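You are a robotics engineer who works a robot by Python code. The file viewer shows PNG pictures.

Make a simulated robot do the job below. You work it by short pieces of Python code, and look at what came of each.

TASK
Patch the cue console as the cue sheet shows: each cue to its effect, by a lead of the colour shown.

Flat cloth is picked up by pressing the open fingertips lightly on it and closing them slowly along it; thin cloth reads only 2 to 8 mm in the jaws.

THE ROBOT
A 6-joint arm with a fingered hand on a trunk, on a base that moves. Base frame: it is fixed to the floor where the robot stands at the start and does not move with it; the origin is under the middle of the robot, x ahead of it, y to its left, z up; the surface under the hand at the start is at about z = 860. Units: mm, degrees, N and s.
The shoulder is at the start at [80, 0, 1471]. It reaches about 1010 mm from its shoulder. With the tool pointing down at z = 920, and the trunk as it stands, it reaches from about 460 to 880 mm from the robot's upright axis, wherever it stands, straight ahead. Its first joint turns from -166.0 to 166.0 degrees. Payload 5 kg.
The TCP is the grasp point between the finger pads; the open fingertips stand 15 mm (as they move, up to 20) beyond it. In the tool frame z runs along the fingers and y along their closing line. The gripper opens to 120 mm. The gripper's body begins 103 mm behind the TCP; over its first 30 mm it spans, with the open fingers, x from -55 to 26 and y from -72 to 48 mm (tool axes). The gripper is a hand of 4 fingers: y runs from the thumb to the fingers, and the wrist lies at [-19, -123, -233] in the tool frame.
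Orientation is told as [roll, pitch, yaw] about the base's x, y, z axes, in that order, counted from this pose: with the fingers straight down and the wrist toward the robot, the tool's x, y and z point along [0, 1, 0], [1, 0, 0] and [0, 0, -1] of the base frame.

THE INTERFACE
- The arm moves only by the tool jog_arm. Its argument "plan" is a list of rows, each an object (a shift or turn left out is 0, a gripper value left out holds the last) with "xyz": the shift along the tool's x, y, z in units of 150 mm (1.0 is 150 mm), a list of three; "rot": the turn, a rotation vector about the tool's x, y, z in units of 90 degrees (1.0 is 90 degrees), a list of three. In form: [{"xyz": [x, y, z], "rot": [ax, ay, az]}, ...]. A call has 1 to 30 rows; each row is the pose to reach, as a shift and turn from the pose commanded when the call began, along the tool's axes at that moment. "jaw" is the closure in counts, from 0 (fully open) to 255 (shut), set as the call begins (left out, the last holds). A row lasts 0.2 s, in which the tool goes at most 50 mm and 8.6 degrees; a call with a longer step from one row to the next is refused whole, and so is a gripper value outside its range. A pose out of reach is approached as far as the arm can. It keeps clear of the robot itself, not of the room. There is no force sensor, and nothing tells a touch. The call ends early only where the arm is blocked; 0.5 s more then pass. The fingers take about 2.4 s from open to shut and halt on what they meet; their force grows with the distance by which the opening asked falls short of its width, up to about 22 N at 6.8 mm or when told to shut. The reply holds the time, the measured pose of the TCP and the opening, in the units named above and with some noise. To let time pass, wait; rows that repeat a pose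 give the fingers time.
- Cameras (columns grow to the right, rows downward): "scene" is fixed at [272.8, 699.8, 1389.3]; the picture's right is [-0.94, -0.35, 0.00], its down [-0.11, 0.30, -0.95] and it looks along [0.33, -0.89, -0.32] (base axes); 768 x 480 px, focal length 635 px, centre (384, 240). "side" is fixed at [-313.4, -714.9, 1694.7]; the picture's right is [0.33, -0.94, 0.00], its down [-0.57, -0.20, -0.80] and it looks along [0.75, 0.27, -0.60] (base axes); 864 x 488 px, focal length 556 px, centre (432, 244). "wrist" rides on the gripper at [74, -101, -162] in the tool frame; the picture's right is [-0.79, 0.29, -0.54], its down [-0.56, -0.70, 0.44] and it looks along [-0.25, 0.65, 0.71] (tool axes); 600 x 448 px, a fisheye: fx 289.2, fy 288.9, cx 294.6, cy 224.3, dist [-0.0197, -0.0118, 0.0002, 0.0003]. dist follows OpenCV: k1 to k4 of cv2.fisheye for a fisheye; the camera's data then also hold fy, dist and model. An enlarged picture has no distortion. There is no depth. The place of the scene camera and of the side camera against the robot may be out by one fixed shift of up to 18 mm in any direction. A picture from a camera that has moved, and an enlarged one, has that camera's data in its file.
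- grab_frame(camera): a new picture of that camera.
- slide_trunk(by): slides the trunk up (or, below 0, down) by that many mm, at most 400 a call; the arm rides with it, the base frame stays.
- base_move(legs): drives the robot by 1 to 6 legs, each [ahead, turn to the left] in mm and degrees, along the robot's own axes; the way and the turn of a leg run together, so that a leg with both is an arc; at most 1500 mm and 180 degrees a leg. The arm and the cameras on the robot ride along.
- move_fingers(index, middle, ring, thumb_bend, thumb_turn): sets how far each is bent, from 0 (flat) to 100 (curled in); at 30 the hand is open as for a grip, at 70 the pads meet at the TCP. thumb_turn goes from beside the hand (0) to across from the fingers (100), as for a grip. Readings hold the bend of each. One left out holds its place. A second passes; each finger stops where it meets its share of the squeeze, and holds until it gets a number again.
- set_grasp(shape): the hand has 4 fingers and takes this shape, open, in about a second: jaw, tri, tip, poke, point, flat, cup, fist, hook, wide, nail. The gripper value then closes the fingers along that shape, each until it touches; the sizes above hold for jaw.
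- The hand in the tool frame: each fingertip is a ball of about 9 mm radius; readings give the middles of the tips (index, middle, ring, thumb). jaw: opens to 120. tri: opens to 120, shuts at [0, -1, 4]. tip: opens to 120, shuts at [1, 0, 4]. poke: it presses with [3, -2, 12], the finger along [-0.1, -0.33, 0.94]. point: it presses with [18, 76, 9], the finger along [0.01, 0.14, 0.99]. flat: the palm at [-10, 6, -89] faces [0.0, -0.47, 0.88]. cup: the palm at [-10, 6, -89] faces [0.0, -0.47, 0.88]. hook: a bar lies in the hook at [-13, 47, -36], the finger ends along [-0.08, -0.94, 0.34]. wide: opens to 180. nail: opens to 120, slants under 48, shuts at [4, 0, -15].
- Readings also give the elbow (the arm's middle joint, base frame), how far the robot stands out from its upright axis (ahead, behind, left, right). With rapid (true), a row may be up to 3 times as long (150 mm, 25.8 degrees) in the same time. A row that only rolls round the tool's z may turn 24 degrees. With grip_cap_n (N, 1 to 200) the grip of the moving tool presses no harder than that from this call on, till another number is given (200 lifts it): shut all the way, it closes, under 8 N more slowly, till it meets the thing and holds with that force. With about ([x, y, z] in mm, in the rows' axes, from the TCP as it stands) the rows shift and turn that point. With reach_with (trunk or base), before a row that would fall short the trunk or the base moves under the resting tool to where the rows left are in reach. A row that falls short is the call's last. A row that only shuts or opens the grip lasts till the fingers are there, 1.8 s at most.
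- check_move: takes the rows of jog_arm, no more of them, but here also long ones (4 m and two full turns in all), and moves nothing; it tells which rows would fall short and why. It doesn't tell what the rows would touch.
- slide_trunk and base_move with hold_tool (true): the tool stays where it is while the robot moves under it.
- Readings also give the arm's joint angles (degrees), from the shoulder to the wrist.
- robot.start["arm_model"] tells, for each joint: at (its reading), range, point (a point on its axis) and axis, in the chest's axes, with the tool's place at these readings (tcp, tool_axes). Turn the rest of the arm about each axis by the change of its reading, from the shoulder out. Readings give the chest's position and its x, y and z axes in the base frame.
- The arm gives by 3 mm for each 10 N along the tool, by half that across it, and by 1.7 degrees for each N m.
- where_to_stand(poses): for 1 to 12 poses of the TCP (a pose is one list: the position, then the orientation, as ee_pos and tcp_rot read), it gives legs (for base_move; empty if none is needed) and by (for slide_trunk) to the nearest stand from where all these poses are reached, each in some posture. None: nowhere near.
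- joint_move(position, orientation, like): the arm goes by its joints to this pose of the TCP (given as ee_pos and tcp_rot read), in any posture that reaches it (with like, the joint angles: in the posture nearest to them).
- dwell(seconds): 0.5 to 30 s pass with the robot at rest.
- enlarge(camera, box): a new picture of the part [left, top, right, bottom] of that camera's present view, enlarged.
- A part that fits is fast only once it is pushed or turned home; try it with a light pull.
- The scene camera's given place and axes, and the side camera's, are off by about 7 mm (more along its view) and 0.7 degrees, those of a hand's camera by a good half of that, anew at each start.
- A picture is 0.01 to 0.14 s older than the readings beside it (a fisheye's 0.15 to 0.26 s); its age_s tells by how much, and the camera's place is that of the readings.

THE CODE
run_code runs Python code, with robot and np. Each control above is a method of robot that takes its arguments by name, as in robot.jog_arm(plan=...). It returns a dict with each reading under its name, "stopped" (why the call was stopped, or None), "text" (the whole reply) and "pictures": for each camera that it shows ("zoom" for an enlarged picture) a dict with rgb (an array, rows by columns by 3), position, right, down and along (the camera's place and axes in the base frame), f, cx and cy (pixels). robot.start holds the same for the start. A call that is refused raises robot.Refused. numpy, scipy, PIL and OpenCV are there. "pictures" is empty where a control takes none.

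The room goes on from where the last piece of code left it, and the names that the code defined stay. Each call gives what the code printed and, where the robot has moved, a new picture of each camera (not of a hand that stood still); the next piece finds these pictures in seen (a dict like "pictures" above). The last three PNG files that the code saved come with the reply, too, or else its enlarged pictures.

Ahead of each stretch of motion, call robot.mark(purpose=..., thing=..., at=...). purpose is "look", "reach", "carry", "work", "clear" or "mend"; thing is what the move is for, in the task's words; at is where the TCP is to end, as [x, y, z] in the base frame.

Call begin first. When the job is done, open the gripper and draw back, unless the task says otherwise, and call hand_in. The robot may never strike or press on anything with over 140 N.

Request:
begin()

```text
The code runs in /workdir/runs/start0.
clock: 0.0
ee_pos: [218.0, -467.1, 976.3]
tcp_rot: [0.0, 0.1, 0.0]
gripper_width: 119.5
shape: jaw
bend: [30.0, 30.0, 30.0, 30.0, 97.0]
fingertips: [[8.2, 67.7, 4.3], [-14.0, 68.3, 4.9], [-35.6, 69.7, -0.3], [0.1, -69.3, 2.2]]
joint angles: [88.1, 18.3, 0.0, 97.7, 39.6, -109.4, -72.2]
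elbow: [85.4, -163.1, 1096.5]
trunk travel left (down, up): [-750.0, 90.0]
robot x, y, heading: [-0.0, -1.0, -0.0]
stands out: [311.0, 296.0, 338.0, 537.0]
chest position: [-0.3, -1.4, 1470.0]
chest axes: [[1.0, 0.0, 0.0], [0.0, 1.0, 0.0002], [0.0, -0.0002, 1.0]]
at 0 s; pictures: scene, wrist, side
```

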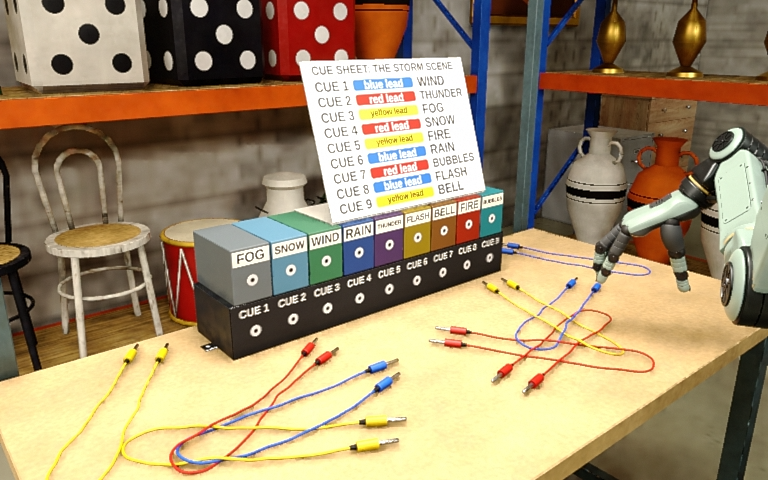

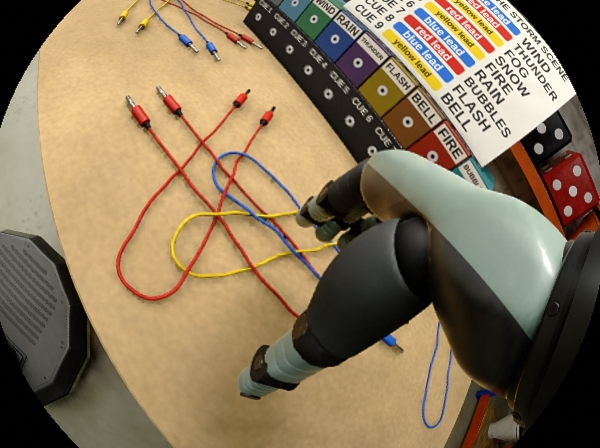

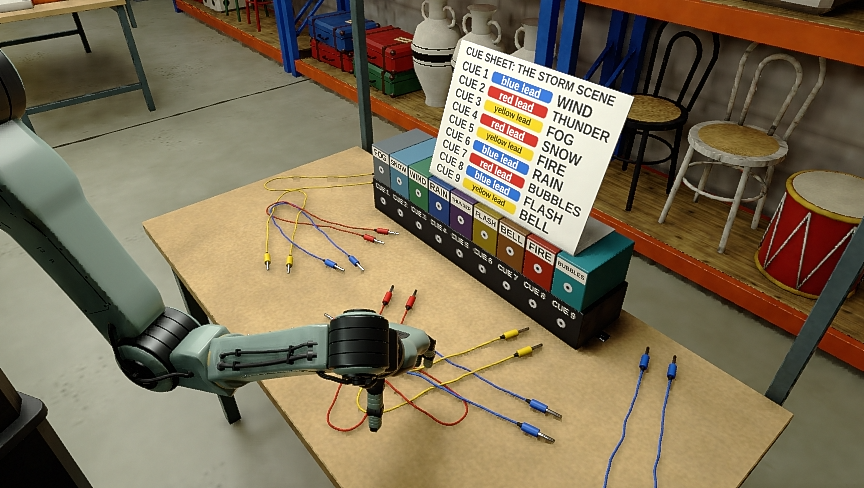

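```python
import json
from PIL import Image
for k,v in robot.start.items():
    if k not in('pictures',): print(k, v)
for c,p in robot.start['pictures'].items():
    print(c,{k:(v if k!='rgb' else v.shape) for k,v in p.items()})
r=robot.enlarge(camera='scene',box=[290,40,500,230])
print(r['text']); print({k:(v if k!='rgb' else v.shape) for k,v in r['pictures']['zoom'].items()})
r=robot.enlarge(camera='scene',box=[180,170,520,380])
r=robot.enlarge(camera='side',box=[350,100,650,370])
```

```text
stopped None
text clock: 0.0
ee_pos: [218.0, -467.1, 976.3]
tcp_rot: [0.0, 0.1, 0.0]
gripper_width: 119.5
shape: jaw
bend: [30.0, 30.0, 30.0, 30.0, 97.0]
fingertips: [[8.2, 67.7, 4.3], [-14.0, 68.3, 4.9], [-35.6, 69.7, -0.3], [0.1, -69.3, 2.2]]
joint angles: [88.1, 18.3, 0.0, 97.7, 39.6, -109.4, -72.2]
elbow: [85.4, -163.1, 1096.5]
trunk travel left (down, up): [-750.0, 90.0]
robot x, y, heading: [-0.0, -1.0, -0.0]
stands out: [311.0, 296.0, 338.0, 537.0]
chest position: [-0.3, -1.4, 1470.0]
chest axes: [[1.0, 0.0, 0.0], [0.0, 1.0, 0.0002], [0.0, -0.0002, 1.0]]
clock 0.0
ee_pos [218.0, -467.1, 976.3]
tcp_rot [0.0, 0.1, 0.0]
gripper_width 119.5
shape jaw
bend [30.0, 30.0, 30.0, 30.0, 97.0]
fingertips [[8.2, 67.7, 4.3], [-14.0, 68.3, 4.9], [-35.6, 69.7, -0.3], [0.1, -69.3, 2.2]]
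joint angles [88.1, 18.3, 0.0, 97.7, 39.6, -109.4, -72.2]
elbow [85.4, -163.1, 1096.5]
trunk travel left (down, up) [-750.0, 90.0]
robot x, y, heading [-0.0, -1.0, -0.0]
stands out [311.0, 296.0, 338.0, 537.0]
chest position [-0.3, -1.4, 1470.0]
chest axes [[1.0, 0.0, 0.0], [0.0, 1.0, 0.0002], [0.0, -0.0002, 1.0]]
arm_model {'at': [88.05, 18.26, 0.0, 97.75, 39.57, -109.39, -72.23], 'range': [[-164.0, 164.0], [-66.0, 124.0], [0.0, 0.0], [2.0, 147.0], [-164.0, 164.0], [-115.0, 115.0], [-172.0, 172.0]], 'point': [[80.0, 0.2, 105.1], [80.0, 0.2, 0.1], [81.3, -38.0, -115.9], [85.5, -164.1, -374.4], [89.4, -278.7, -361.5], [96.5, -486.3, -260.1], [138.6, -486.3, -316.0]], 'axis': [[0.0, -0.0002, -1.0], [-0.9994, -0.0339, 0.0], [0.0, 0.0, 0.0], [-0.9994, -0.0339, 0.0], [0.0305, -0.8982, 0.4386], [-0.7609, -0.3054, -0.5725], [0.6013, -0.0002, -0.799]], 'slides': [False, False, False, False, False, False, False], 'tcp': [219.3, -466.9, -493.2], 'tool_axes': [[-0.0001, 1.0, -0.0003], [1.0, 0.0001, -0.0007], [-0.0007, -0.0003, -1.0]]}
scene {'position': array([ 272.8,  699.8, 1389.3]), 'right': array([-0.9377, -0.3474,  0.    ]), 'down': array([-0.1102,  0.2973, -0.9484]), 'along': array([ 0.3295, -0.8893, -0.3171]), 'f': 635.1, 'cx': 384.0, 'cy': 240.0, 'age_s': 0.066, 'rgb': (480, 768, 3)}
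wrist {'position': array([ 118.2, -394.5, 1140.3]), 'right': array([ 0.2884, -0.7889,  0.5427]), 'down': array([-0.7009, -0.5601, -0.4417]), 'along': array([ 0.6524, -0.253 , -0.7144]), 'f': 289.2, 'cx': 294.6, 'cy': 224.3, 'fy': 288.9, 'dist': array([-0.0197, -0.0118,  0.0002,  0.0003]), 'model': 'fisheye', 'age_s': 0.198, 'rgb': (448, 600, 3)}
side {'position': array([-313.4, -714.9, 1694.7]), 'right': array([ 0.3325, -0.9431,  0.    ]), 'down': array([-0.566 , -0.1996, -0.7999]), 'along': array([ 0.7543,  0.266 , -0.6002]), 'f': 555.5, 'cx': 432.0, 'cy': 244.0, 'age_s': 0.095, 'rgb': (488, 864, 3)}
2.53 times; it has an f, cx and cy of its own
{'position': array([ 272.8,  699.8, 1389.3]), 'right': array([-0.9377, -0.3474,  0.    ]), 'down': array([-0.1102,  0.2973, -0.9484]), 'along': array([ 0.3295, -0.8893, -0.3171]), 'f': 1604.5, 'cx': 356.2, 'cy': 505.3, 'age_s': 0.066, 'rgb': (480, 768, 3)}
at 0 s; pictures: 002_zoom.png, 003_zoom.png, 004_zoom.png
```

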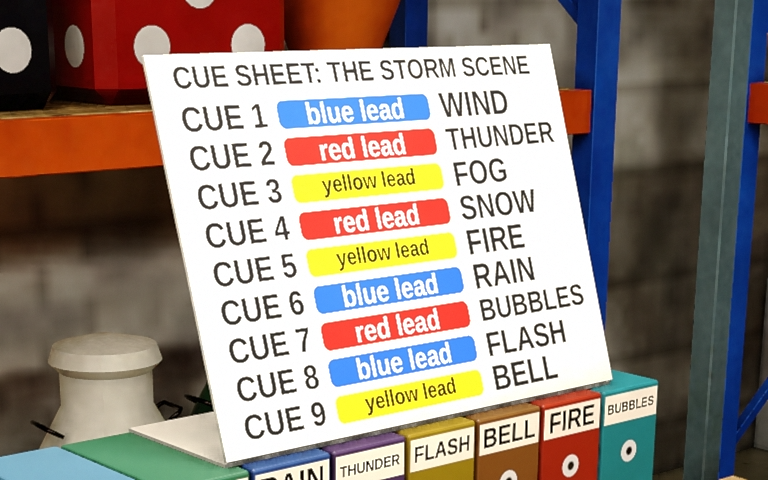

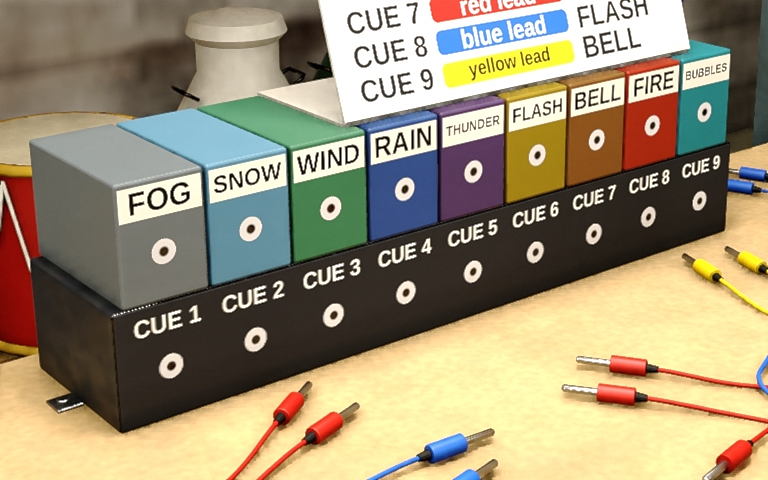

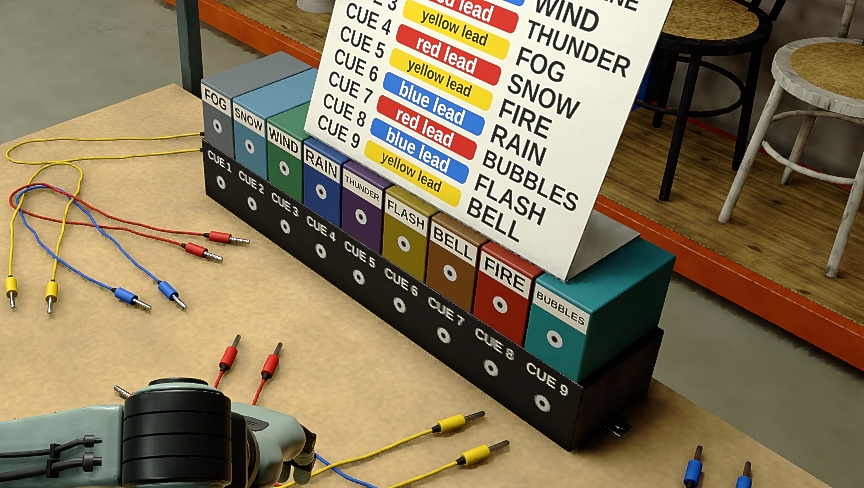

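```python
import os
print(os.getcwd(), os.listdir('.'))
Z={}
def zoom(cam,box,name=None):
    r=robot.enlarge(camera=cam,box=[int(round(b)) for b in box])
    p=r['pictures']['zoom']
    if name:
        Z[name]=p
        Image.fromarray(p['rgb']).save(name+'.png')
    return p
zoom('scene',[20,300,420,480],'s_left')
zoom('scene',[410,230,680,410],'s_right')
zoom('side',[240,150,420,290],'d_left')
```

```text
/workdir/runs/start0 ['now.json', '.link', '.new', '.mark', '.shown', 'printed.txt', 'pics']
at 0 s; pictures: s_left.png, s_right.png, d_left.png
```

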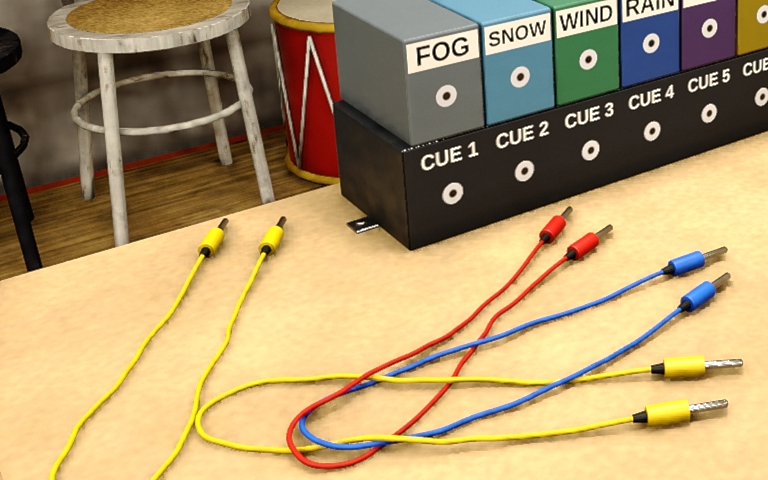

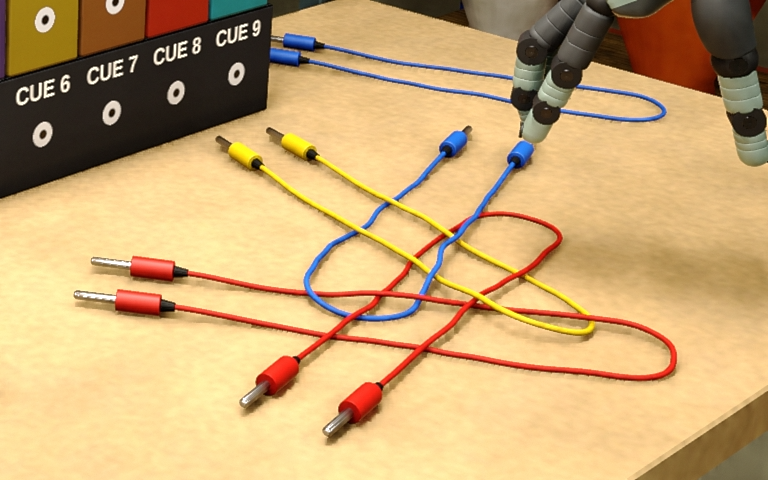

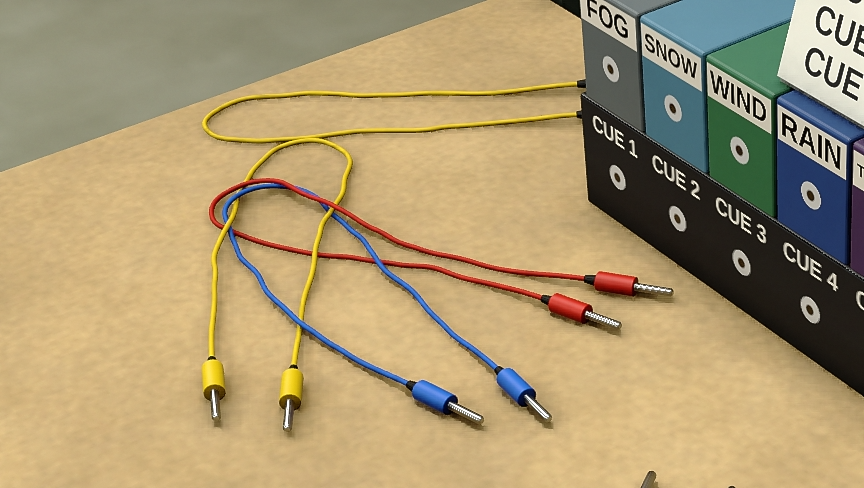

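```python
import cv2
from scipy.spatial.transform import Rotation as Rot
from scipy import ndimage as ndi, optimize as opt
np.set_printoptions(precision=1,suppress=True,linewidth=160)
def ray(p,u,v):
    if p.get('model')=='fisheye':
        K=np.array([[p['f'],0,p['cx']],[0,p['fy'],p['cy']],[0,0,1]])
        q=cv2.fisheye.undistortPoints(np.array([[[u,v]]],float),K,np.array(p['dist'],float))[0,0]
        x,y=q
    else:
        x=(u-p['cx'])/p['f']; y=(v-p['cy'])/p['f']
    d=np.array(p['along'])+x*np.array(p['right'])+y*np.array(p['down'])
    return np.array(p['position'],float), d/np.linalg.norm(d)
def proj(p,P):
    P=np.atleast_2d(np.array(P,float))-np.array(p['position'])
    c=np.stack([P@p['right'],P@p['down'],P@p['along']],1)
    if p.get('model')=='fisheye':
        r=np.hypot(c[:,0],c[:,1]); th=np.arctan2(r,c[:,2]); k=p['dist']
        td=th*(1+k[0]*th**2+k[1]*th**4+k[2]*th**6+k[3]*th**8)
        o=np.stack([p['cx']+p['f']*td*c[:,0]/r,p['cy']+p['fy']*td*c[:,1]/r],1)
    else:
        o=np.stack([p['cx']+p['f']*c[:,0]/c[:,2],p['cy']+p['f']*c[:,1]/c[:,2]],1)
    return o[0] if len(o)==1 else o
def tri(rays):
    A=np.zeros((3,3));b=np.zeros(3)
    for o,d in rays:
        M=np.eye(3)-np.outer(d,d);A+=M;b+=M@o
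    P=np.linalg.solve(A,b)
    return P,[np.linalg.norm(np.cross(P-o,d)) for o,d in rays]
def onz(p,u,v,z):
    o,d=ray(p,u,v);return o+d*(z-o[2])/d[2]
S0=robot.start['pictures']['scene'];D0=robot.start['pictures']['side'];W0=robot.start['pictures']['wrist']
sc_cue=[(256,330),(293,319),(327,308),(359,298),(389,289),(417,280),(443,272),(467,265),(490,258)]
sc_eff=[(252,280),(291,270),(326,261),(359,252),(389,245),(418,237),(444,231),(469,224),(492,218)]
sd_cue=[(221,183),(252,204),(285,227),(321,251),(359,277),(400,305),(444,336),(490,368),(542,403)]
sd_eff=[(218,126),(250,146),(284,168),(321,191),(361,216),(404,243),(450,273),(501,305),(555,339)]
z4=r['pictures']['zoom']
def z2f(z,base,u,v): return ((u-z['cx'])/z['f']*base['f']+base['cx'],(v-z['cy'])/z['f']*base['f']+base['cy'])
sd_cue=[z2f(z4,D0,*q) for q in sd_cue];sd_eff=[z2f(z4,D0,*q) for q in sd_eff]
def ringfit(cam,base,u,v,show=None):
    H,W=base['rgb'].shape[:2]
    z=zoom(cam,[u-W/12,v-H/12,u+W/12,v+H/12])
    o,d=ray(base,u,v); uu,vv=proj(z,o+d*1000)
    R=50
    x0,y0=int(uu-R),int(vv-R)
    im=z['rgb'][y0:y0+2*R,x0:x0+2*R].astype(float)
    g=im.min(2)
    hi=np.percentile(g[30:70,30:70],90); lo=np.percentile(g,20)
    m=g>(hi+lo)/2
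    m=ndi.binary_fill_holes(m)
    L,n=ndi.label(m); l=L[R,R]
    if l==0: l=np.bincount(L[30:70,30:70].ravel()[L[30:70,30:70].ravel()>0]).argmax()
    ys,xs=np.nonzero(L==l)
    c=(xs.mean()+x0,ys.mean()+y0)
    if show is not None: show.append(im.astype(np.uint8))
    return z2f(z,base,*c),(np.ptp(xs)+1,np.ptp(ys)+1),z['f']
tiles=[]
SC=[];SD=[]
for q in sc_cue+sc_eff:
    c,s,f=ringfit('scene',S0,*q,tiles);SC.append(c);print(np.round(c,2),s,f)
for q in sd_cue+sd_eff:
    c,s,f=ringfit('side',D0,*q,tiles);SD.append(c);print(np.round(c,2),s,f)
Image.fromarray(np.vstack([np.hstack(tiles[i*9:i*9+9]) for i in range(4)])).save('t.png')
for a,b in zip(SC,SD):
    P,e=tri([ray(S0,*a),ray(D0,*b)]);print(P,np.round(e,1))
```

```text
[255.8 330.6] (np.int64(64), np.int64(67)) 3810.8
[293.1 318.9] (np.int64(58), np.int64(64)) 3810.8
[327.6 308.2] (np.int64(54), np.int64(62)) 3810.8
[359.6 298.2] (np.int64(51), np.int64(61)) 3810.8
[389.3 288.9] (np.int64(47), np.int64(58)) 3810.8
[416.9 280.3] (np.int64(44), np.int64(57)) 3810.8
[442.8 272.2] (np.int64(41), np.int64(54)) 3810.8
[466.9 264.7] (np.int64(38), np.int64(53)) 3810.8
[489.6 257.6] (np.int64(36), np.int64(51)) 3810.8
[252.4 279.9] (np.int64(65), np.int64(68)) 3810.8
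[290.9 270. ] (np.int64(60), np.int64(67)) 3810.8
[326.3 260.9] (np.int64(55), np.int64(64)) 3810.8
[359.1 252.4] (np.int64(51), np.int64(62)) 3810.8
[389.5 244.6] (np.int64(47), np.int64(59)) 3810.8
[417.8 237.3] (np.int64(44), np.int64(57)) 3810.8
[444.1 230.6] (np.int64(41), np.int64(56)) 3810.8
[468.7 224.2] (np.int64(38), np.int64(54)) 3810.8
[491.8 218.3] (np.int64(36), np.int64(52)) 3810.8
[383.2 200.8] (np.int64(27), np.int64(43)) 3332.8
[400.4 212.7] (np.int64(29), np.int64(43)) 3305.7
[418.8 225.3] (np.int64(30), np.int64(44)) 3332.8
[438.5 238.8] (np.int64(33), np.int64(47)) 3305.7
[459.4 253.2] (np.int64(36), np.int64(48)) 3332.8
[482.  268.7] (np.int64(39), np.int64(49)) 3332.8
[506.4 285.5] (np.int64(41), np.int64(51)) 3305.7
[532.6 303.5] (np.int64(45), np.int64(53)) 3332.8
[561. 323.] (np.int64(49), np.int64(55)) 3305.7
[381.2 169.7] (np.int64(28), np.int64(45)) 3332.8
[399.1 181. ] (np.int64(30), np.int64(45)) 3332.8
[418.2 193.1] (np.int64(31), np.int64(47)) 3305.7
[438.6 206. ] (np.int64(34), np.int64(49)) 3332.8
[460.6 219.9] (np.int64(37), np.int64(50)) 3332.8
[484.3 234.8] (np.int64(39), np.int64(51)) 3332.8
[509.9 251. ] (np.int64(44), np.int64(53)) 3305.7
[537.6 268.5] (np.int64(47), np.int64(55)) 3332.8
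[567.8 287.6] (np.int64(52), np.int64(57)) 3332.8
[ 837.  -168.7  886.1] [3.1 3.1]
[ 798.5 -234.2  886.1] [3.5 3.5]
[ 759.9 -299.6  886. ] [4. 4.]
[ 721.3 -365.4  885.9] [4.4 4.4]
[ 683.  -430.7  885.7] [4.8 4.8]
[ 644.7 -496.1  885.5] [5.1 5.1]
[ 606.3 -561.9  885.2] [5.5 5.5]
[ 568.1 -627.5  884.8] [5.8 5.8]
[ 530.  -693.1  884.5] [6.2 6.2]
[ 836.6 -169.1  982. ] [2.9 2.9]
[ 798.  -234.6  981.9] [3.3 3.3]
[ 759.4 -300.1  981.9] [3.7 3.7]
[ 721.  -365.4  981.7] [4.2 4.2]
[ 682.6 -430.9  981.5] [4.6 4.6]
[ 644.3 -496.4  981.3] [5. 5.]
[ 606.  -561.9  981.1] [5.4 5.4]
[ 567.8 -627.4  980.8] [5.8 5.8]
[ 529.7 -693.1  980.4] [6.1 6.1]
at 0 s; pictures: t.png
```

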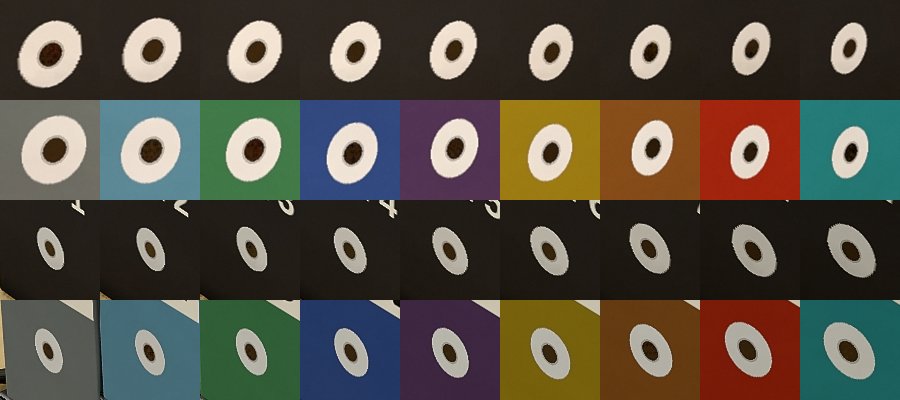

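```python
zoom('scene',[310,385,438,465],'s_y')
zoom('side',[250,220,394,301],'d_y')
zoom('side',[300,270,580,460],'d_r')
```

```text
at 0 s; pictures: s_y.png, d_y.png, d_r.png
```

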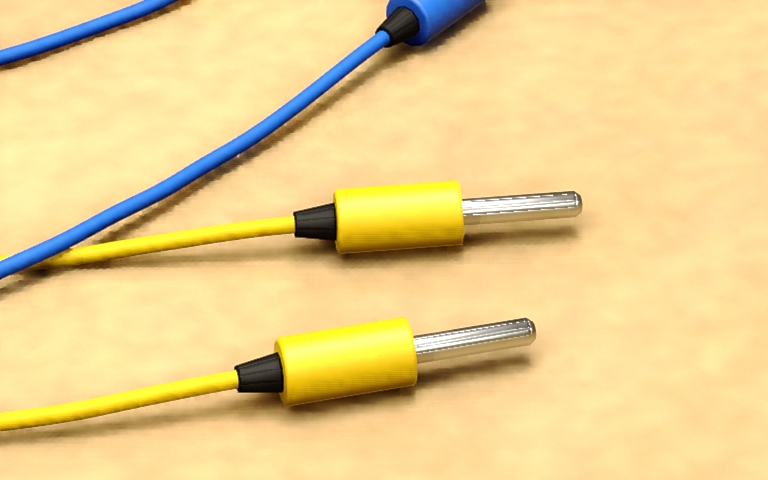

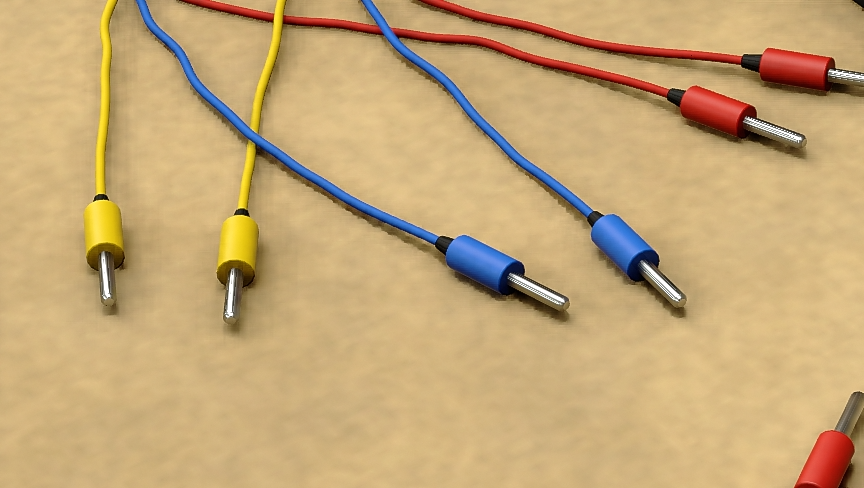

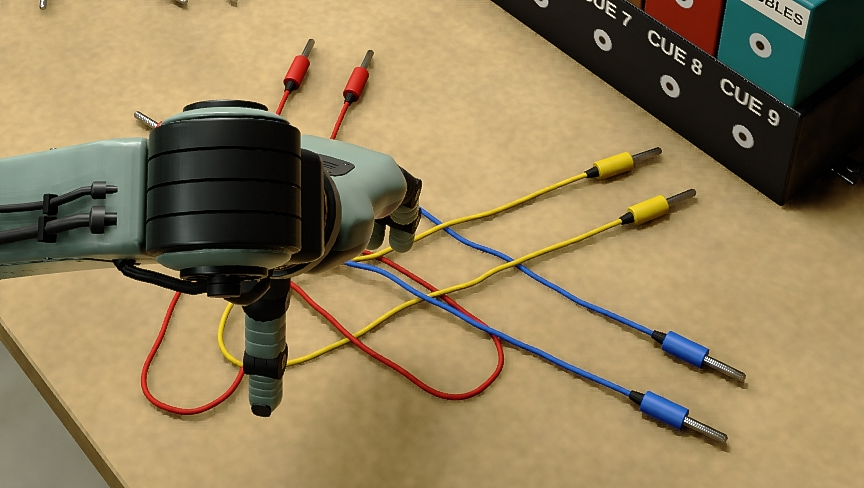

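```python
zoom('scene',[560,110,768,340],'s_h')
p=zoom('wrist',[240,0,480,180],'w_c');print({k:v for k,v in p.items() if k!='rgb'})
zoom('wrist',[110,70,300,200],'w_p')
```

```text
{'position': array([ 118.2, -394.5, 1140.3]), 'right': array([ 0.3, -0.8,  0.5]), 'down': array([-0.7, -0.6, -0.4]), 'along': array([ 0.7, -0.3, -0.7]), 'f': 447.1, 'cx': 111.5, 'cy': 630.5, 'age_s': 0.198}
at 0 s; pictures: s_h.png, w_c.png, w_p.png
```

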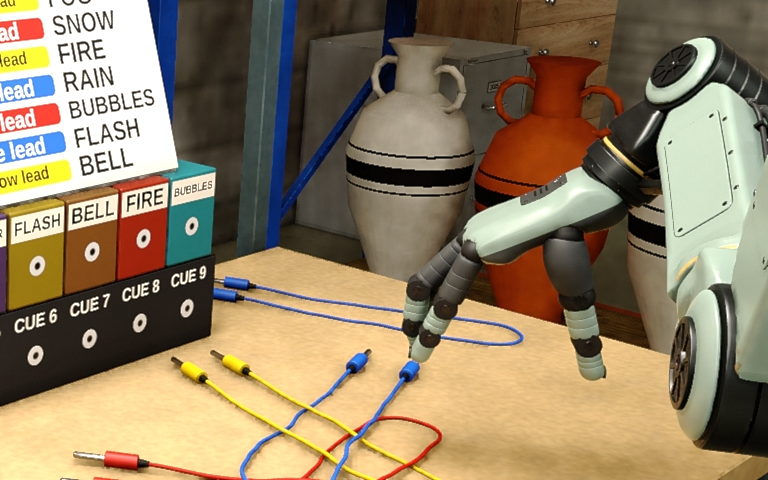

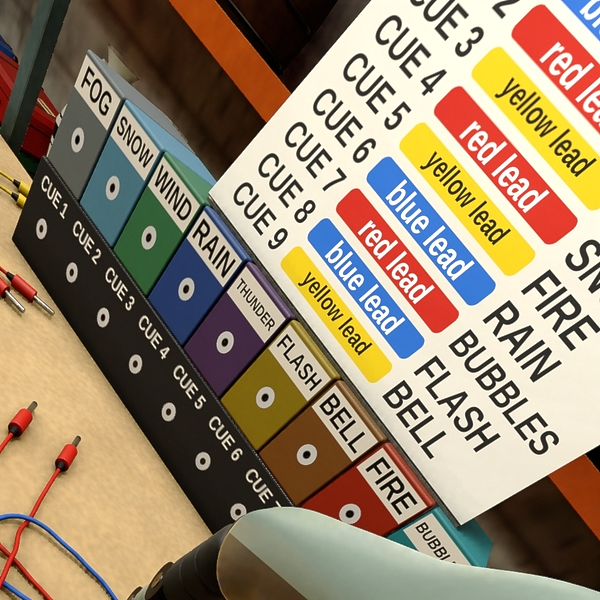

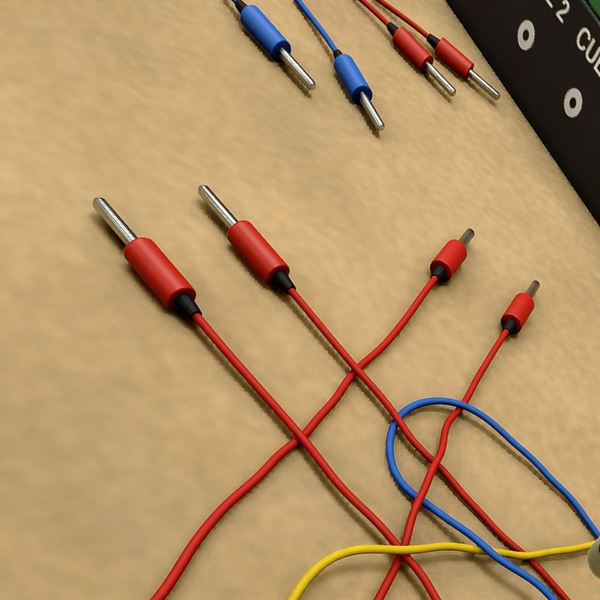

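```python
np.set_printoptions(precision=2,suppress=True,linewidth=170)
for i in range(4):
    r=robot.grab_frame(camera='wrist')
    p=r['pictures']['wrist']
    print(r.keys() if i==0 else '', r.get('ee_pos'), r.get('tcp_rot'), p['position'], (p['along']*1000).round(1),(p['right']*1000).round(1))
print(r['text'])
print(open('now.json').read()[:1500])
print([m for m in dir(robot) if not m.startswith('_')])
```

```text
dict_keys(['stopped', 'text', 'taken', 'pictures']) None None [ 118.2 -394.5 1140.3] [ 652.4 -253.  -714.4] [ 288.4 -788.9  542.7]
 None None [ 118.2 -394.5 1140.3] [ 652.4 -253.  -714.4] [ 288.4 -788.9  542.7]
 None None [ 118.2 -394.5 1140.3] [ 652.4 -253.  -714.4] [ 288.4 -788.9  542.7]
 None None [ 118.2 -394.5 1140.3] [ 652.4 -253.  -714.4] [ 288.4 -788.9  542.7]
taken
{"scene": "pics/001_scene", "wrist": "pics/001_wrist", "side": "pics/001_side"}
['Refused', 'start']
at 0 s; pictures: none, as the robot has not moved
```

```python
def zoom_px(cam,base,u,v,k=6):
    H,W=base['rgb'].shape[:2]
    if cam=='wrist':
        w=h=W/k/2
    else: w,h=W/k/2,H/k/2
    l,t,r_,b=u-w,v-h,u+w,v+h
    if l<0: r_-=l;l=0
    if t<0: b-=t;t=0
    if r_>W: l-=r_-W;r_=W
    if b>H: t-=b-H;b=H
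    return zoom(cam,[l,t,r_,b])
def nrm(z,u,v): return np.array([(u-z['cx'])/z['f'],(v-z['cy'])/z['f']])
wc=Z['w_c']
w_cue=[(41,229),(72,272),(103,317),(135,364),(168,411),(203,461),(237,511)]
w_eff=[(78,139),(113,187),(149,237),(186,289),(225,342),(265,397),(307,454),(350,514)]
tiles=[];SW={}
for i,q in list(enumerate(w_cue))+[(9+j,q) for j,q in enumerate(w_eff)]:
    o,d=ray(wc,*q);P=o+d*500
    u,v=proj(W0,P)
    z=zoom_px('wrist',W0,u,v,8)
    uu,vv=proj(z,P);R=70
    x0,y0=int(uu-R),int(vv-R)
    im=np.pad(z['rgb'],((R,R),(R,R),(0,0)))[y0+R:y0+3*R,x0+R:x0+3*R].astype(float)
    g=im.min(2);hi=np.percentile(g[45:95,45:95],90);lo=np.percentile(g,20)
    m=ndi.binary_fill_holes(g>(hi+lo)/2);L,n=ndi.label(m);l=L[R,R]
    ys,xs=np.nonzero(L==l)
    SW[i]=nrm(z,xs.mean()+x0+.5,ys.mean()+y0+.5)
    print(i,z['f'],z['rgb'].shape,np.ptp(xs),np.ptp(ys),SW[i]*1000)
    tiles.append(im.astype(np.uint8))
tiles.append(tiles[0]*0)
Image.fromarray(np.vstack([np.hstack(tiles[:8]),np.hstack(tiles[8:])])).save('t.png')
```

```text
0 1269.3 (600, 600, 3) 29 57 [-156.51 -898.88]
1 1309.2 (600, 600, 3) 32 58 [ -88.93 -801.37]
2 1442.8 (600, 600, 3) 38 62 [ -18.86 -700.48]
3 1596.8 (600, 600, 3) 45 67 [  53.3  -596.52]
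4 1720.6 (600, 600, 3) 53 70 [ 127.63 -489.48]
5 1849.2 (600, 600, 3) 61 73 [ 204.11 -379.32]
6 1953.0 (600, 600, 3) 98 102 [ 291.17 -255.57]
Traceback (most recent call last):
  File "code7", line 24, in <module>
    g=im.min(2);hi=np.percentile(g[45:95,45:95],90);lo=np.percentile(g,20)
                   ~~~~~~~~~~~~~^^^^^^^^^^^^^^^^^^^
IndexError: index -1 is out of bounds for axis 0 with size 0
at 0 s; pictures: 059_zoom.png, 060_zoom.png, 061_zoom.png
```

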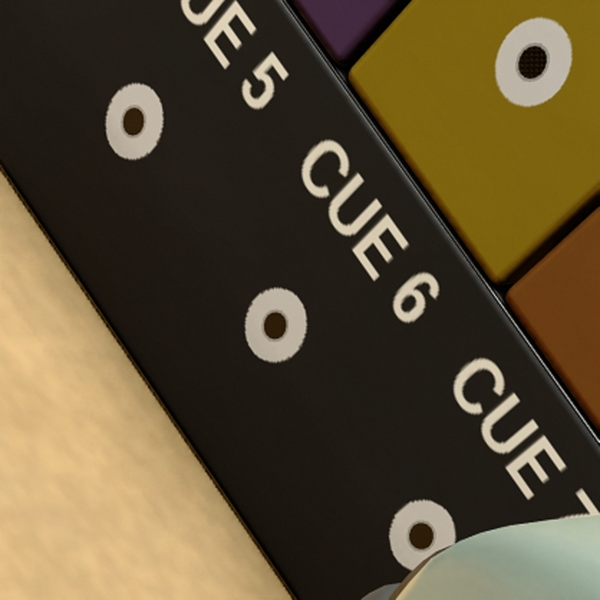

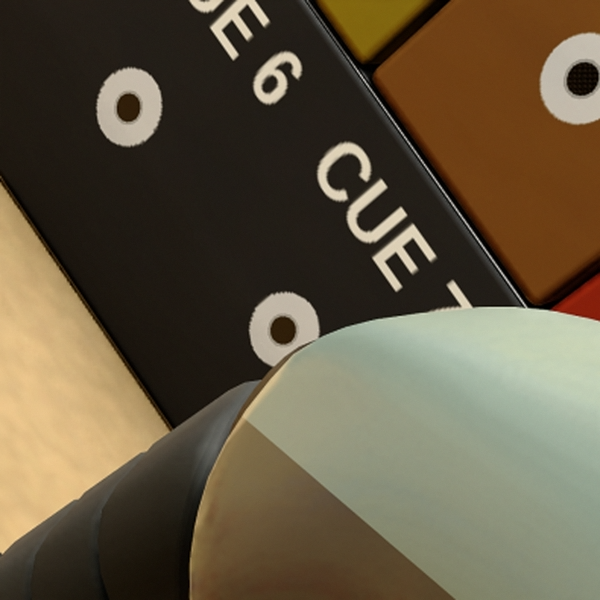

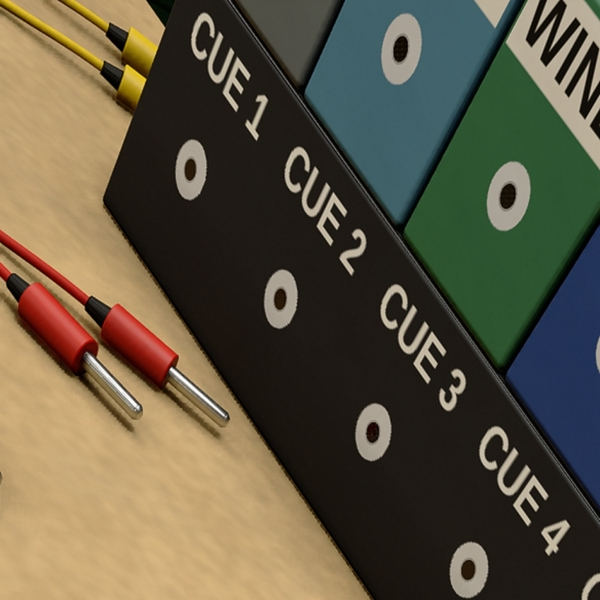

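```python
SW.pop(6)
tiles=[]
for i,q in [(9+j,q) for j,q in enumerate(w_eff)][1:]:
    o,d=ray(wc,*q);P=o+d*500
    u,v=proj(W0,P)
    z=zoom_px('wrist',W0,u,v,8)
    uu,vv=proj(z,P);R=70
    if not(30<uu<570 and 30<vv<570): print('skip',i);continue
    x0,y0=int(uu-R),int(vv-R)
    im=np.pad(z['rgb'],((R,R),(R,R),(0,0)))[y0+R:y0+3*R,x0+R:x0+3*R].astype(float)
    g=im.min(2);hi=np.percentile(g[45:95,45:95],90);lo=np.percentile(g[25:115,25:115],20)
    m=ndi.binary_fill_holes(g>(hi+lo)/2);L,n=ndi.label(m);l=L[R,R]
    ys,xs=np.nonzero(L==l)
    SW[i]=nrm(z,xs.mean()+x0+.5,ys.mean()+y0+.5)
    print(i,z['f'],z['rgb'].shape,np.ptp(xs),np.ptp(ys),SW[i]*1000)
    tiles.append(im.astype(np.uint8))
Image.fromarray(np.hstack(tiles)).save('t.png')
a=zoom('scene',[580,225,708,305],'s_tips');print(a['f'],a['cx'],a['cy'])
a=zoom('side',[330,320,540,440],'d_tips');print(a['f'],a['cx'],a['cy'])
```

```text
10 1346.2 (600, 600, 3) 41 72 [   2.26 -990.36]
11 1311.9 (600, 600, 3) 42 68 [  83.33 -879.1 ]
12 1271.7 (600, 600, 3) 44 64 [ 167.31 -763.87]
13 1389.8 (600, 600, 3) 53 69 [ 253.84 -645.02]
14 1523.1 (600, 600, 3) 62 73 [ 343.76 -521.52]
15 1612.8 (600, 600, 3) 71 75 [ 436.76 -393.83]
16 1567.6 (600, 600, 3) 139 105 [ 526.8  -244.57]
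3810.8 -1176.0 90.0
2258.9 419.8 -309.1
at 0 s; pictures: t.png, s_tips.png, d_tips.png
```

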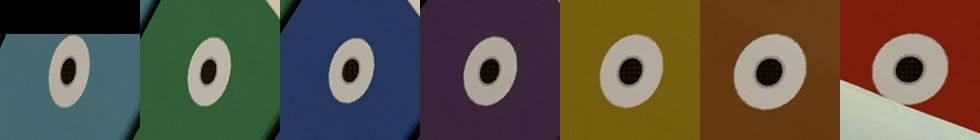

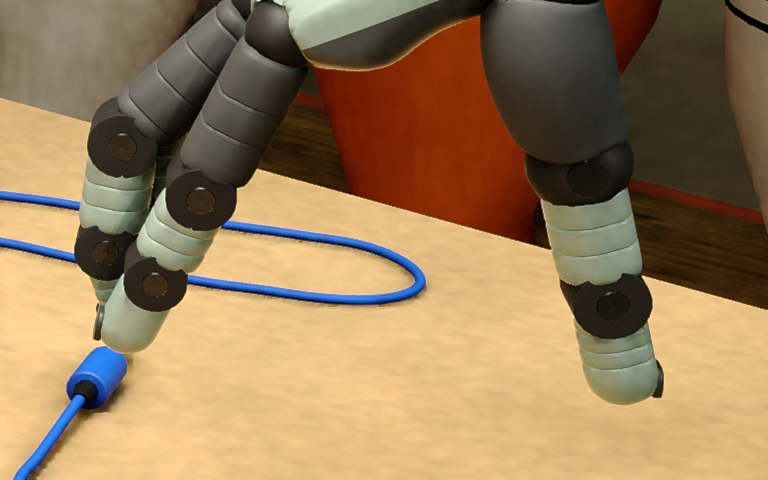

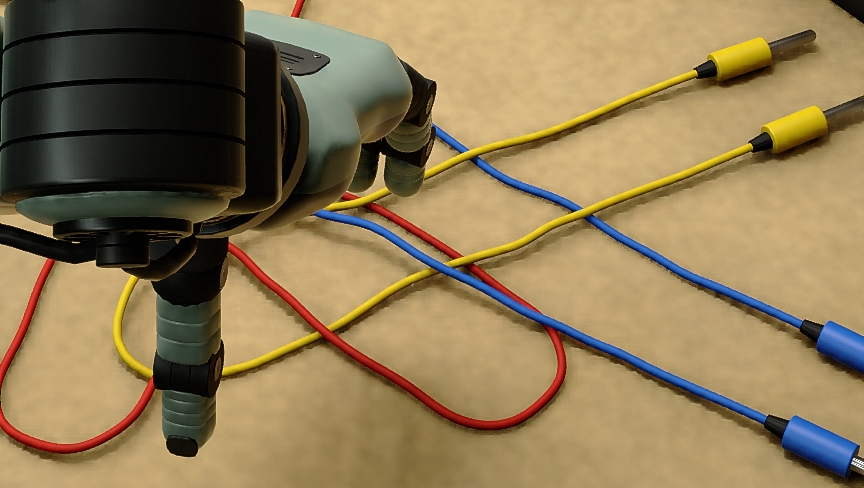

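```python
SW.pop(16,None)
def camR(p):
    R=np.stack([p['right'],p['down'],p['along']],1).astype(float)
    U,s,Vt=np.linalg.svd(R);return U@Vt
R0=np.array([[0,1,0],[1,0,0],[0,0,-1.]]).T
def rpy2R(rpy): return Rot.from_euler('xyz',rpy,degrees=True).as_matrix()@R0
def R2rpy(R): return Rot.from_matrix(R@R0.T).as_euler('xyz',degrees=True)
def corr(p,d):
    R=camR(p);q=dict(p)
    q['position']=np.array(p['position'])+R@d[:3]
    R=R@Rot.from_rotvec(np.radians(d[3:6])).as_matrix()
    q['right'],q['down'],q['along']=R.T
    return q
def pn(p,P):
    P=np.atleast_2d(P)-p['position']
    return np.stack([P@p['right'],P@p['down']],1)/(P@p['along'])[:,None]
def socks(c):
    x,y,z,yaw,pit,row,off=c
    n=np.array([np.cos(np.radians(yaw)),np.sin(np.radians(yaw)),0]);t=np.array([n[1],-n[0],0])
    lo=np.array([x,y,z])+np.outer(np.arange(9)-4,t)*pit
    return np.vstack([lo,lo+[0,0,row]+off*n])
oS=np.array([nrm(S0,u+.5/6,v+.5/6) for u,v in SC]);oD=np.array([nrm(D0,u+.5/6,v+.5/6) for u,v in SD])
tcp0=np.array([218.6,-467.8,976.8]);Rt0=rpy2R([0,0.05,0])
ft=np.array(robot.start['fingertips'])
thumb=tcp0+Rt0@ft[3];index=tcp0+Rt0@ft[0];ring=tcp0+Rt0@ft[2]
fobs=[('scene',thumb,nrm(Z['s_tips'],620,373)),('scene',index,nrm(Z['s_tips'],128,326)),('side',thumb,nrm(Z['d_tips'],188,426)),('side',ring,nrm(Z['d_tips'],404,177))]
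def res(x):
    s,d,w,c,sh=x[:6],x[6:12],x[12:18],x[18:25],x[25:28]
    cs,cd,cw=corr(S0,s),corr(D0,d),corr(W0,w);K=socks(c)
    r=[(pn(cs,K)-oS).ravel()/1.5e-4,(pn(cd,K)-oD).ravel()/1.5e-4]
    r.append((pn(cw,K[list(SW)])-np.array(list(SW.values()))).ravel()/3e-4)
    for cam,P,o in fobs: r.append((pn(cs if cam=='scene' else cd,P)[0]-o)/1.5e-3)
    r+=[(s[:3]-camR(S0).T@sh)/[4,4,7],s[3:]/.5,(d[:3]-camR(D0).T@sh)/[4,4,7],d[3:]/.5,w[:3]/2.5,w[3:]/.3,sh/9]
    return np.concatenate(r)
x0=np.r_[np.zeros(18),683,-431,886,-30.4,76,96,0,0,0,0]
sol=opt.least_squares(res,x0);x=sol.x
sd=np.sqrt(np.diag(np.linalg.inv(sol.jac.T@sol.jac)))
for n,a,b in [('scene',0,6),('side',6,12),('wrist',12,18),('con',18,25),('sh',25,28)]: print(n,x[a:b],sd[a:b])
print(sol.fun)
CAL={'scene':x[:6],'side':x[6:12],'wrist':x[12:18]};CON=x[18:25]
```

```text
scene [ -7.14 -12.1    9.8    0.49   0.05  -0.24] [3.95 2.59 5.14 0.17 0.17 0.14]
side [11.8  -9.58 -4.18  0.12 -0.25  0.15] [2.77 2.51 3.9  0.14 0.17 0.17]
wrist [ 0.11 -1.65  3.68  0.12  0.12 -0.34] [1.21 1.06 1.34 0.15 0.19 0.13]
con [ 688.3  -436.77  904.16  -30.24   75.84   94.82    0.41] [2.28 1.74 1.84 0.17 0.32 0.41 0.35]
sh [ 8.57 -8.3   7.97] [3.89 3.77 3.68]
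[-0.14  0.08  0.38 -0.    0.72 -0.26 -0.46  0.19 -0.04  0.03  0.42  0.01 -0.45  0.08  0.03  0.02  0.35 -0.04 -0.03 -0.05 -0.09 -0.08 -0.12  0.14 -0.19 -0.07 -0.14 -0.14
 -0.07  0.02 -0.15  0.02 -0.05 -0.04  0.06 -0.02 -0.04 -0.15  0.14  0.16  0.44  0.26 -0.55 -0.22  0.21  0.14  0.58  0.36 -0.46 -0.37 -0.31 -0.24  0.33  0.38 -0.19 -0.14
 -0.09 -0.11 -0.1  -0.    0.16  0.1  -0.06 -0.02 -0.09 -0.05 -0.06 -0.1   0.02  0.03 -0.02  0.06 -0.87 -0.74  0.51  0.6   0.3   0.32  0.15 -0.05  0.14 -0.09  0.64  0.52
  0.37  0.15  0.15  0.1  -0.53 -0.46  0.05  0.26 -0.42 -0.39 -0.37 -0.18 -0.04  0.34 -0.05  0.68  0.59 -0.49  0.11 -0.34 -0.5  -0.28  0.3   0.98  0.09 -0.49  0.28 -0.
 -0.52  0.24 -0.51  0.31  0.05 -0.66  1.47  0.39  0.38 -1.15  0.95 -0.92  0.89]
at 0 s; pictures: none, as the robot has not moved
```

```python
def C(p,cam): return corr(p,CAL[cam])
cS,cD,cW=C(S0,'scene'),C(D0,'side'),C(W0,'wrist')
sy,dy=C(Z['s_y'],'scene'),C(Z['d_y'],'side')
for a,b in [((582,203),(231,319)),((536,330),(108,303)),((463,209),(236,271)),((415,349),(106,255)),((295,224),(242,211)),((237,379),(101,197))]:
    print(tri([ray(sy,*a),ray(dy,*b)]))
P=tri([ray(sy,463,209),ray(dy,236,271)])[0];dist=(P-sy['position'])@sy['along'];print('mm/px',dist/sy['f'])
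# console frame: n into the face, t along to cue 9
def setcon():
    global N,T,K,C0
    yaw=CON[3];N=np.array([np.cos(np.radians(yaw)),np.sin(np.radians(yaw)),0]);T=np.array([N[1],-N[0],0]);K=socks(CON);C0=np.array([CON[0],CON[1],0])
setcon()
def toC(P): P=np.array(P)-C0;return np.stack([P@T,P@N,P[...,2]],-1)
def frC(q): q=np.array(q,float);return C0+q[...,0:1]*T+q[...,1:2]*N+q[...,2:3]*np.array([0,0,1.])
# corners
for nm,a,b in [('con bl',(234,360),(377,209)),('con br',(500,271),(578,349)),('sheet bl',(332,222),(430,160)),('sheet br',(485,191),(576,254)),('sheet tl',(301,62),(464,40)),('sheet tr',(460,57),(634,96)),('fog top',(230,253),(373,144)),('table far r',(531,229),(793,414))]:
    P,e=tri([ray(cS,*a),ray(cD,*b)]);print(nm,P,toC(P),np.round(e,1))
print('robot',toC([0,0,0]))
for q in [(143,223),(343,487),(359,147),(793,414),(748,487)]: print(toC(onz(cD,*q,860)))
for q in [(768,340),(550,480),(0,382)]: print(toC(onz(cS,*q,860)))
```

```text
(array([527.13, -66.2 , 868.65]), [np.float64(0.473329335009142), np.float64(0.47332933500884694)])
(array([520.7 , -14.6 , 868.37]), [np.float64(0.01693067280569322), np.float64(0.01693067280548251)])
(array([552.93, -52.88, 869.39]), [np.float64(0.6770003702167725), np.float64(0.6770003702164714)])
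(array([544.55,   2.04, 869.24]), [np.float64(0.8699196032820888), np.float64(0.8699196032820721)])
(array([588.68, -33.95, 868.62]), [np.float64(0.6642188987577065), np.float64(0.6642188987577077)])
(array([577.87,  25.9 , 868.67]), [np.float64(0.5680019125407643), np.float64(0.5680019125406182)])
mm/px 0.2399899525596073
con bl [ 866.86 -141.96  857.13] [-344.62    5.81  857.13] [1.6 1.6]
con br [ 517.59 -741.05  859.91] [348.85   5.75 859.91] [1.5 1.5]
sheet bl [ 770.23 -332.2  1077.34] [-131.6    18.12 1077.34] [12.2 12.2]
sheet br [ 556.94 -701.35 1062.74] [ 294.73   19.75 1062.74] [2.5 2.5]
sheet tl [ 844.99 -386.42 1347.49] [-122.4   110.01 1347.49] [0.4 0.4]
sheet tr [ 635.91 -743.41 1349.3 ] [ 291.31  109.15 1349.3 ] [0.1 0.1]
fog top [ 862.89 -145.63 1055.76] [-339.45    4.23 1055.76] [1.6 1.6]
table far r [  496.51 -1129.7    854.22] [695.24 183.25 854.22] [1.3 1.3]
robot [ -30.74 -814.61    0.  ]
[-693.09 -516.57  860.  ]
[ 288.84 -516.54  860.  ]
[-684.13  176.    860.  ]
[695.97 175.34 860.  ]
[708.55 -23.11 860.  ]
[ 458.02 -548.48  860.  ]
[-178.55 -532.27  860.  ]
[-673.06  174.64  860.  ]
at 0 s; pictures: none, as the robot has not moved
```

```python
def ortho(cam,tr=(-720,720),nr=(-560,200),s=1.0,z=862,k=3,base=None):
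    base=base or (S0 if cam=='scene' else D0)
    H,W=base['rgb'].shape[:2]
    ts=np.arange(tr[0],tr[1],1/s);ns=np.arange(nr[1],nr[0],-1/s)
    TT,NN=np.meshgrid(ts,ns);P=frC(np.stack([TT,NN,TT*0+z],-1).reshape(-1,3))
    out=np.zeros((len(ns),len(ts),3),np.uint8)
    uv0=proj(C(base,cam),P)
    for i in range(k):
        for j in range(k):
            box=[i*W/k,j*H/k,(i+1)*W/k,(j+1)*H/k]
            m0=(uv0[:,0]>=box[0])&(uv0[:,0]<box[2])&(uv0[:,1]>=box[1])&(uv0[:,1]<box[3])
            if not m0.any(): continue
            zz=C(zoom(cam,box),cam);uv=proj(zz,P).astype(np.float32)-.5
            im=cv2.remap(zz['rgb'],uv[:,0].reshape(TT.shape),uv[:,1].reshape(TT.shape),cv2.INTER_LINEAR,borderMode=cv2.BORDER_REPLICATE)
            m=m0.reshape(TT.shape);out[m]=im[m]
    for t in range(-700,701,100):
        if tr[0]<t<tr[1]:
            x=int((t-tr[0])*s);out[:,x]=out[:,x]*0.75;cv2.putText(out,str(t),(x+2,12),0,.45,(255,255,255),1)
    for n in range(-600,201,100):
        if nr[0]<n<nr[1]:
            y=int((nr[1]-n)*s);out[y]=out[y]*0.75;cv2.putText(out,str(n),(2,y-2),0,.45,(255,255,255),1)
    return out
Image.fromarray(ortho('scene')).save('o1.png');Image.fromarray(ortho('side')).save('o2.png')
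```

```text
at 0 s; pictures: o1.png, o2.png
```

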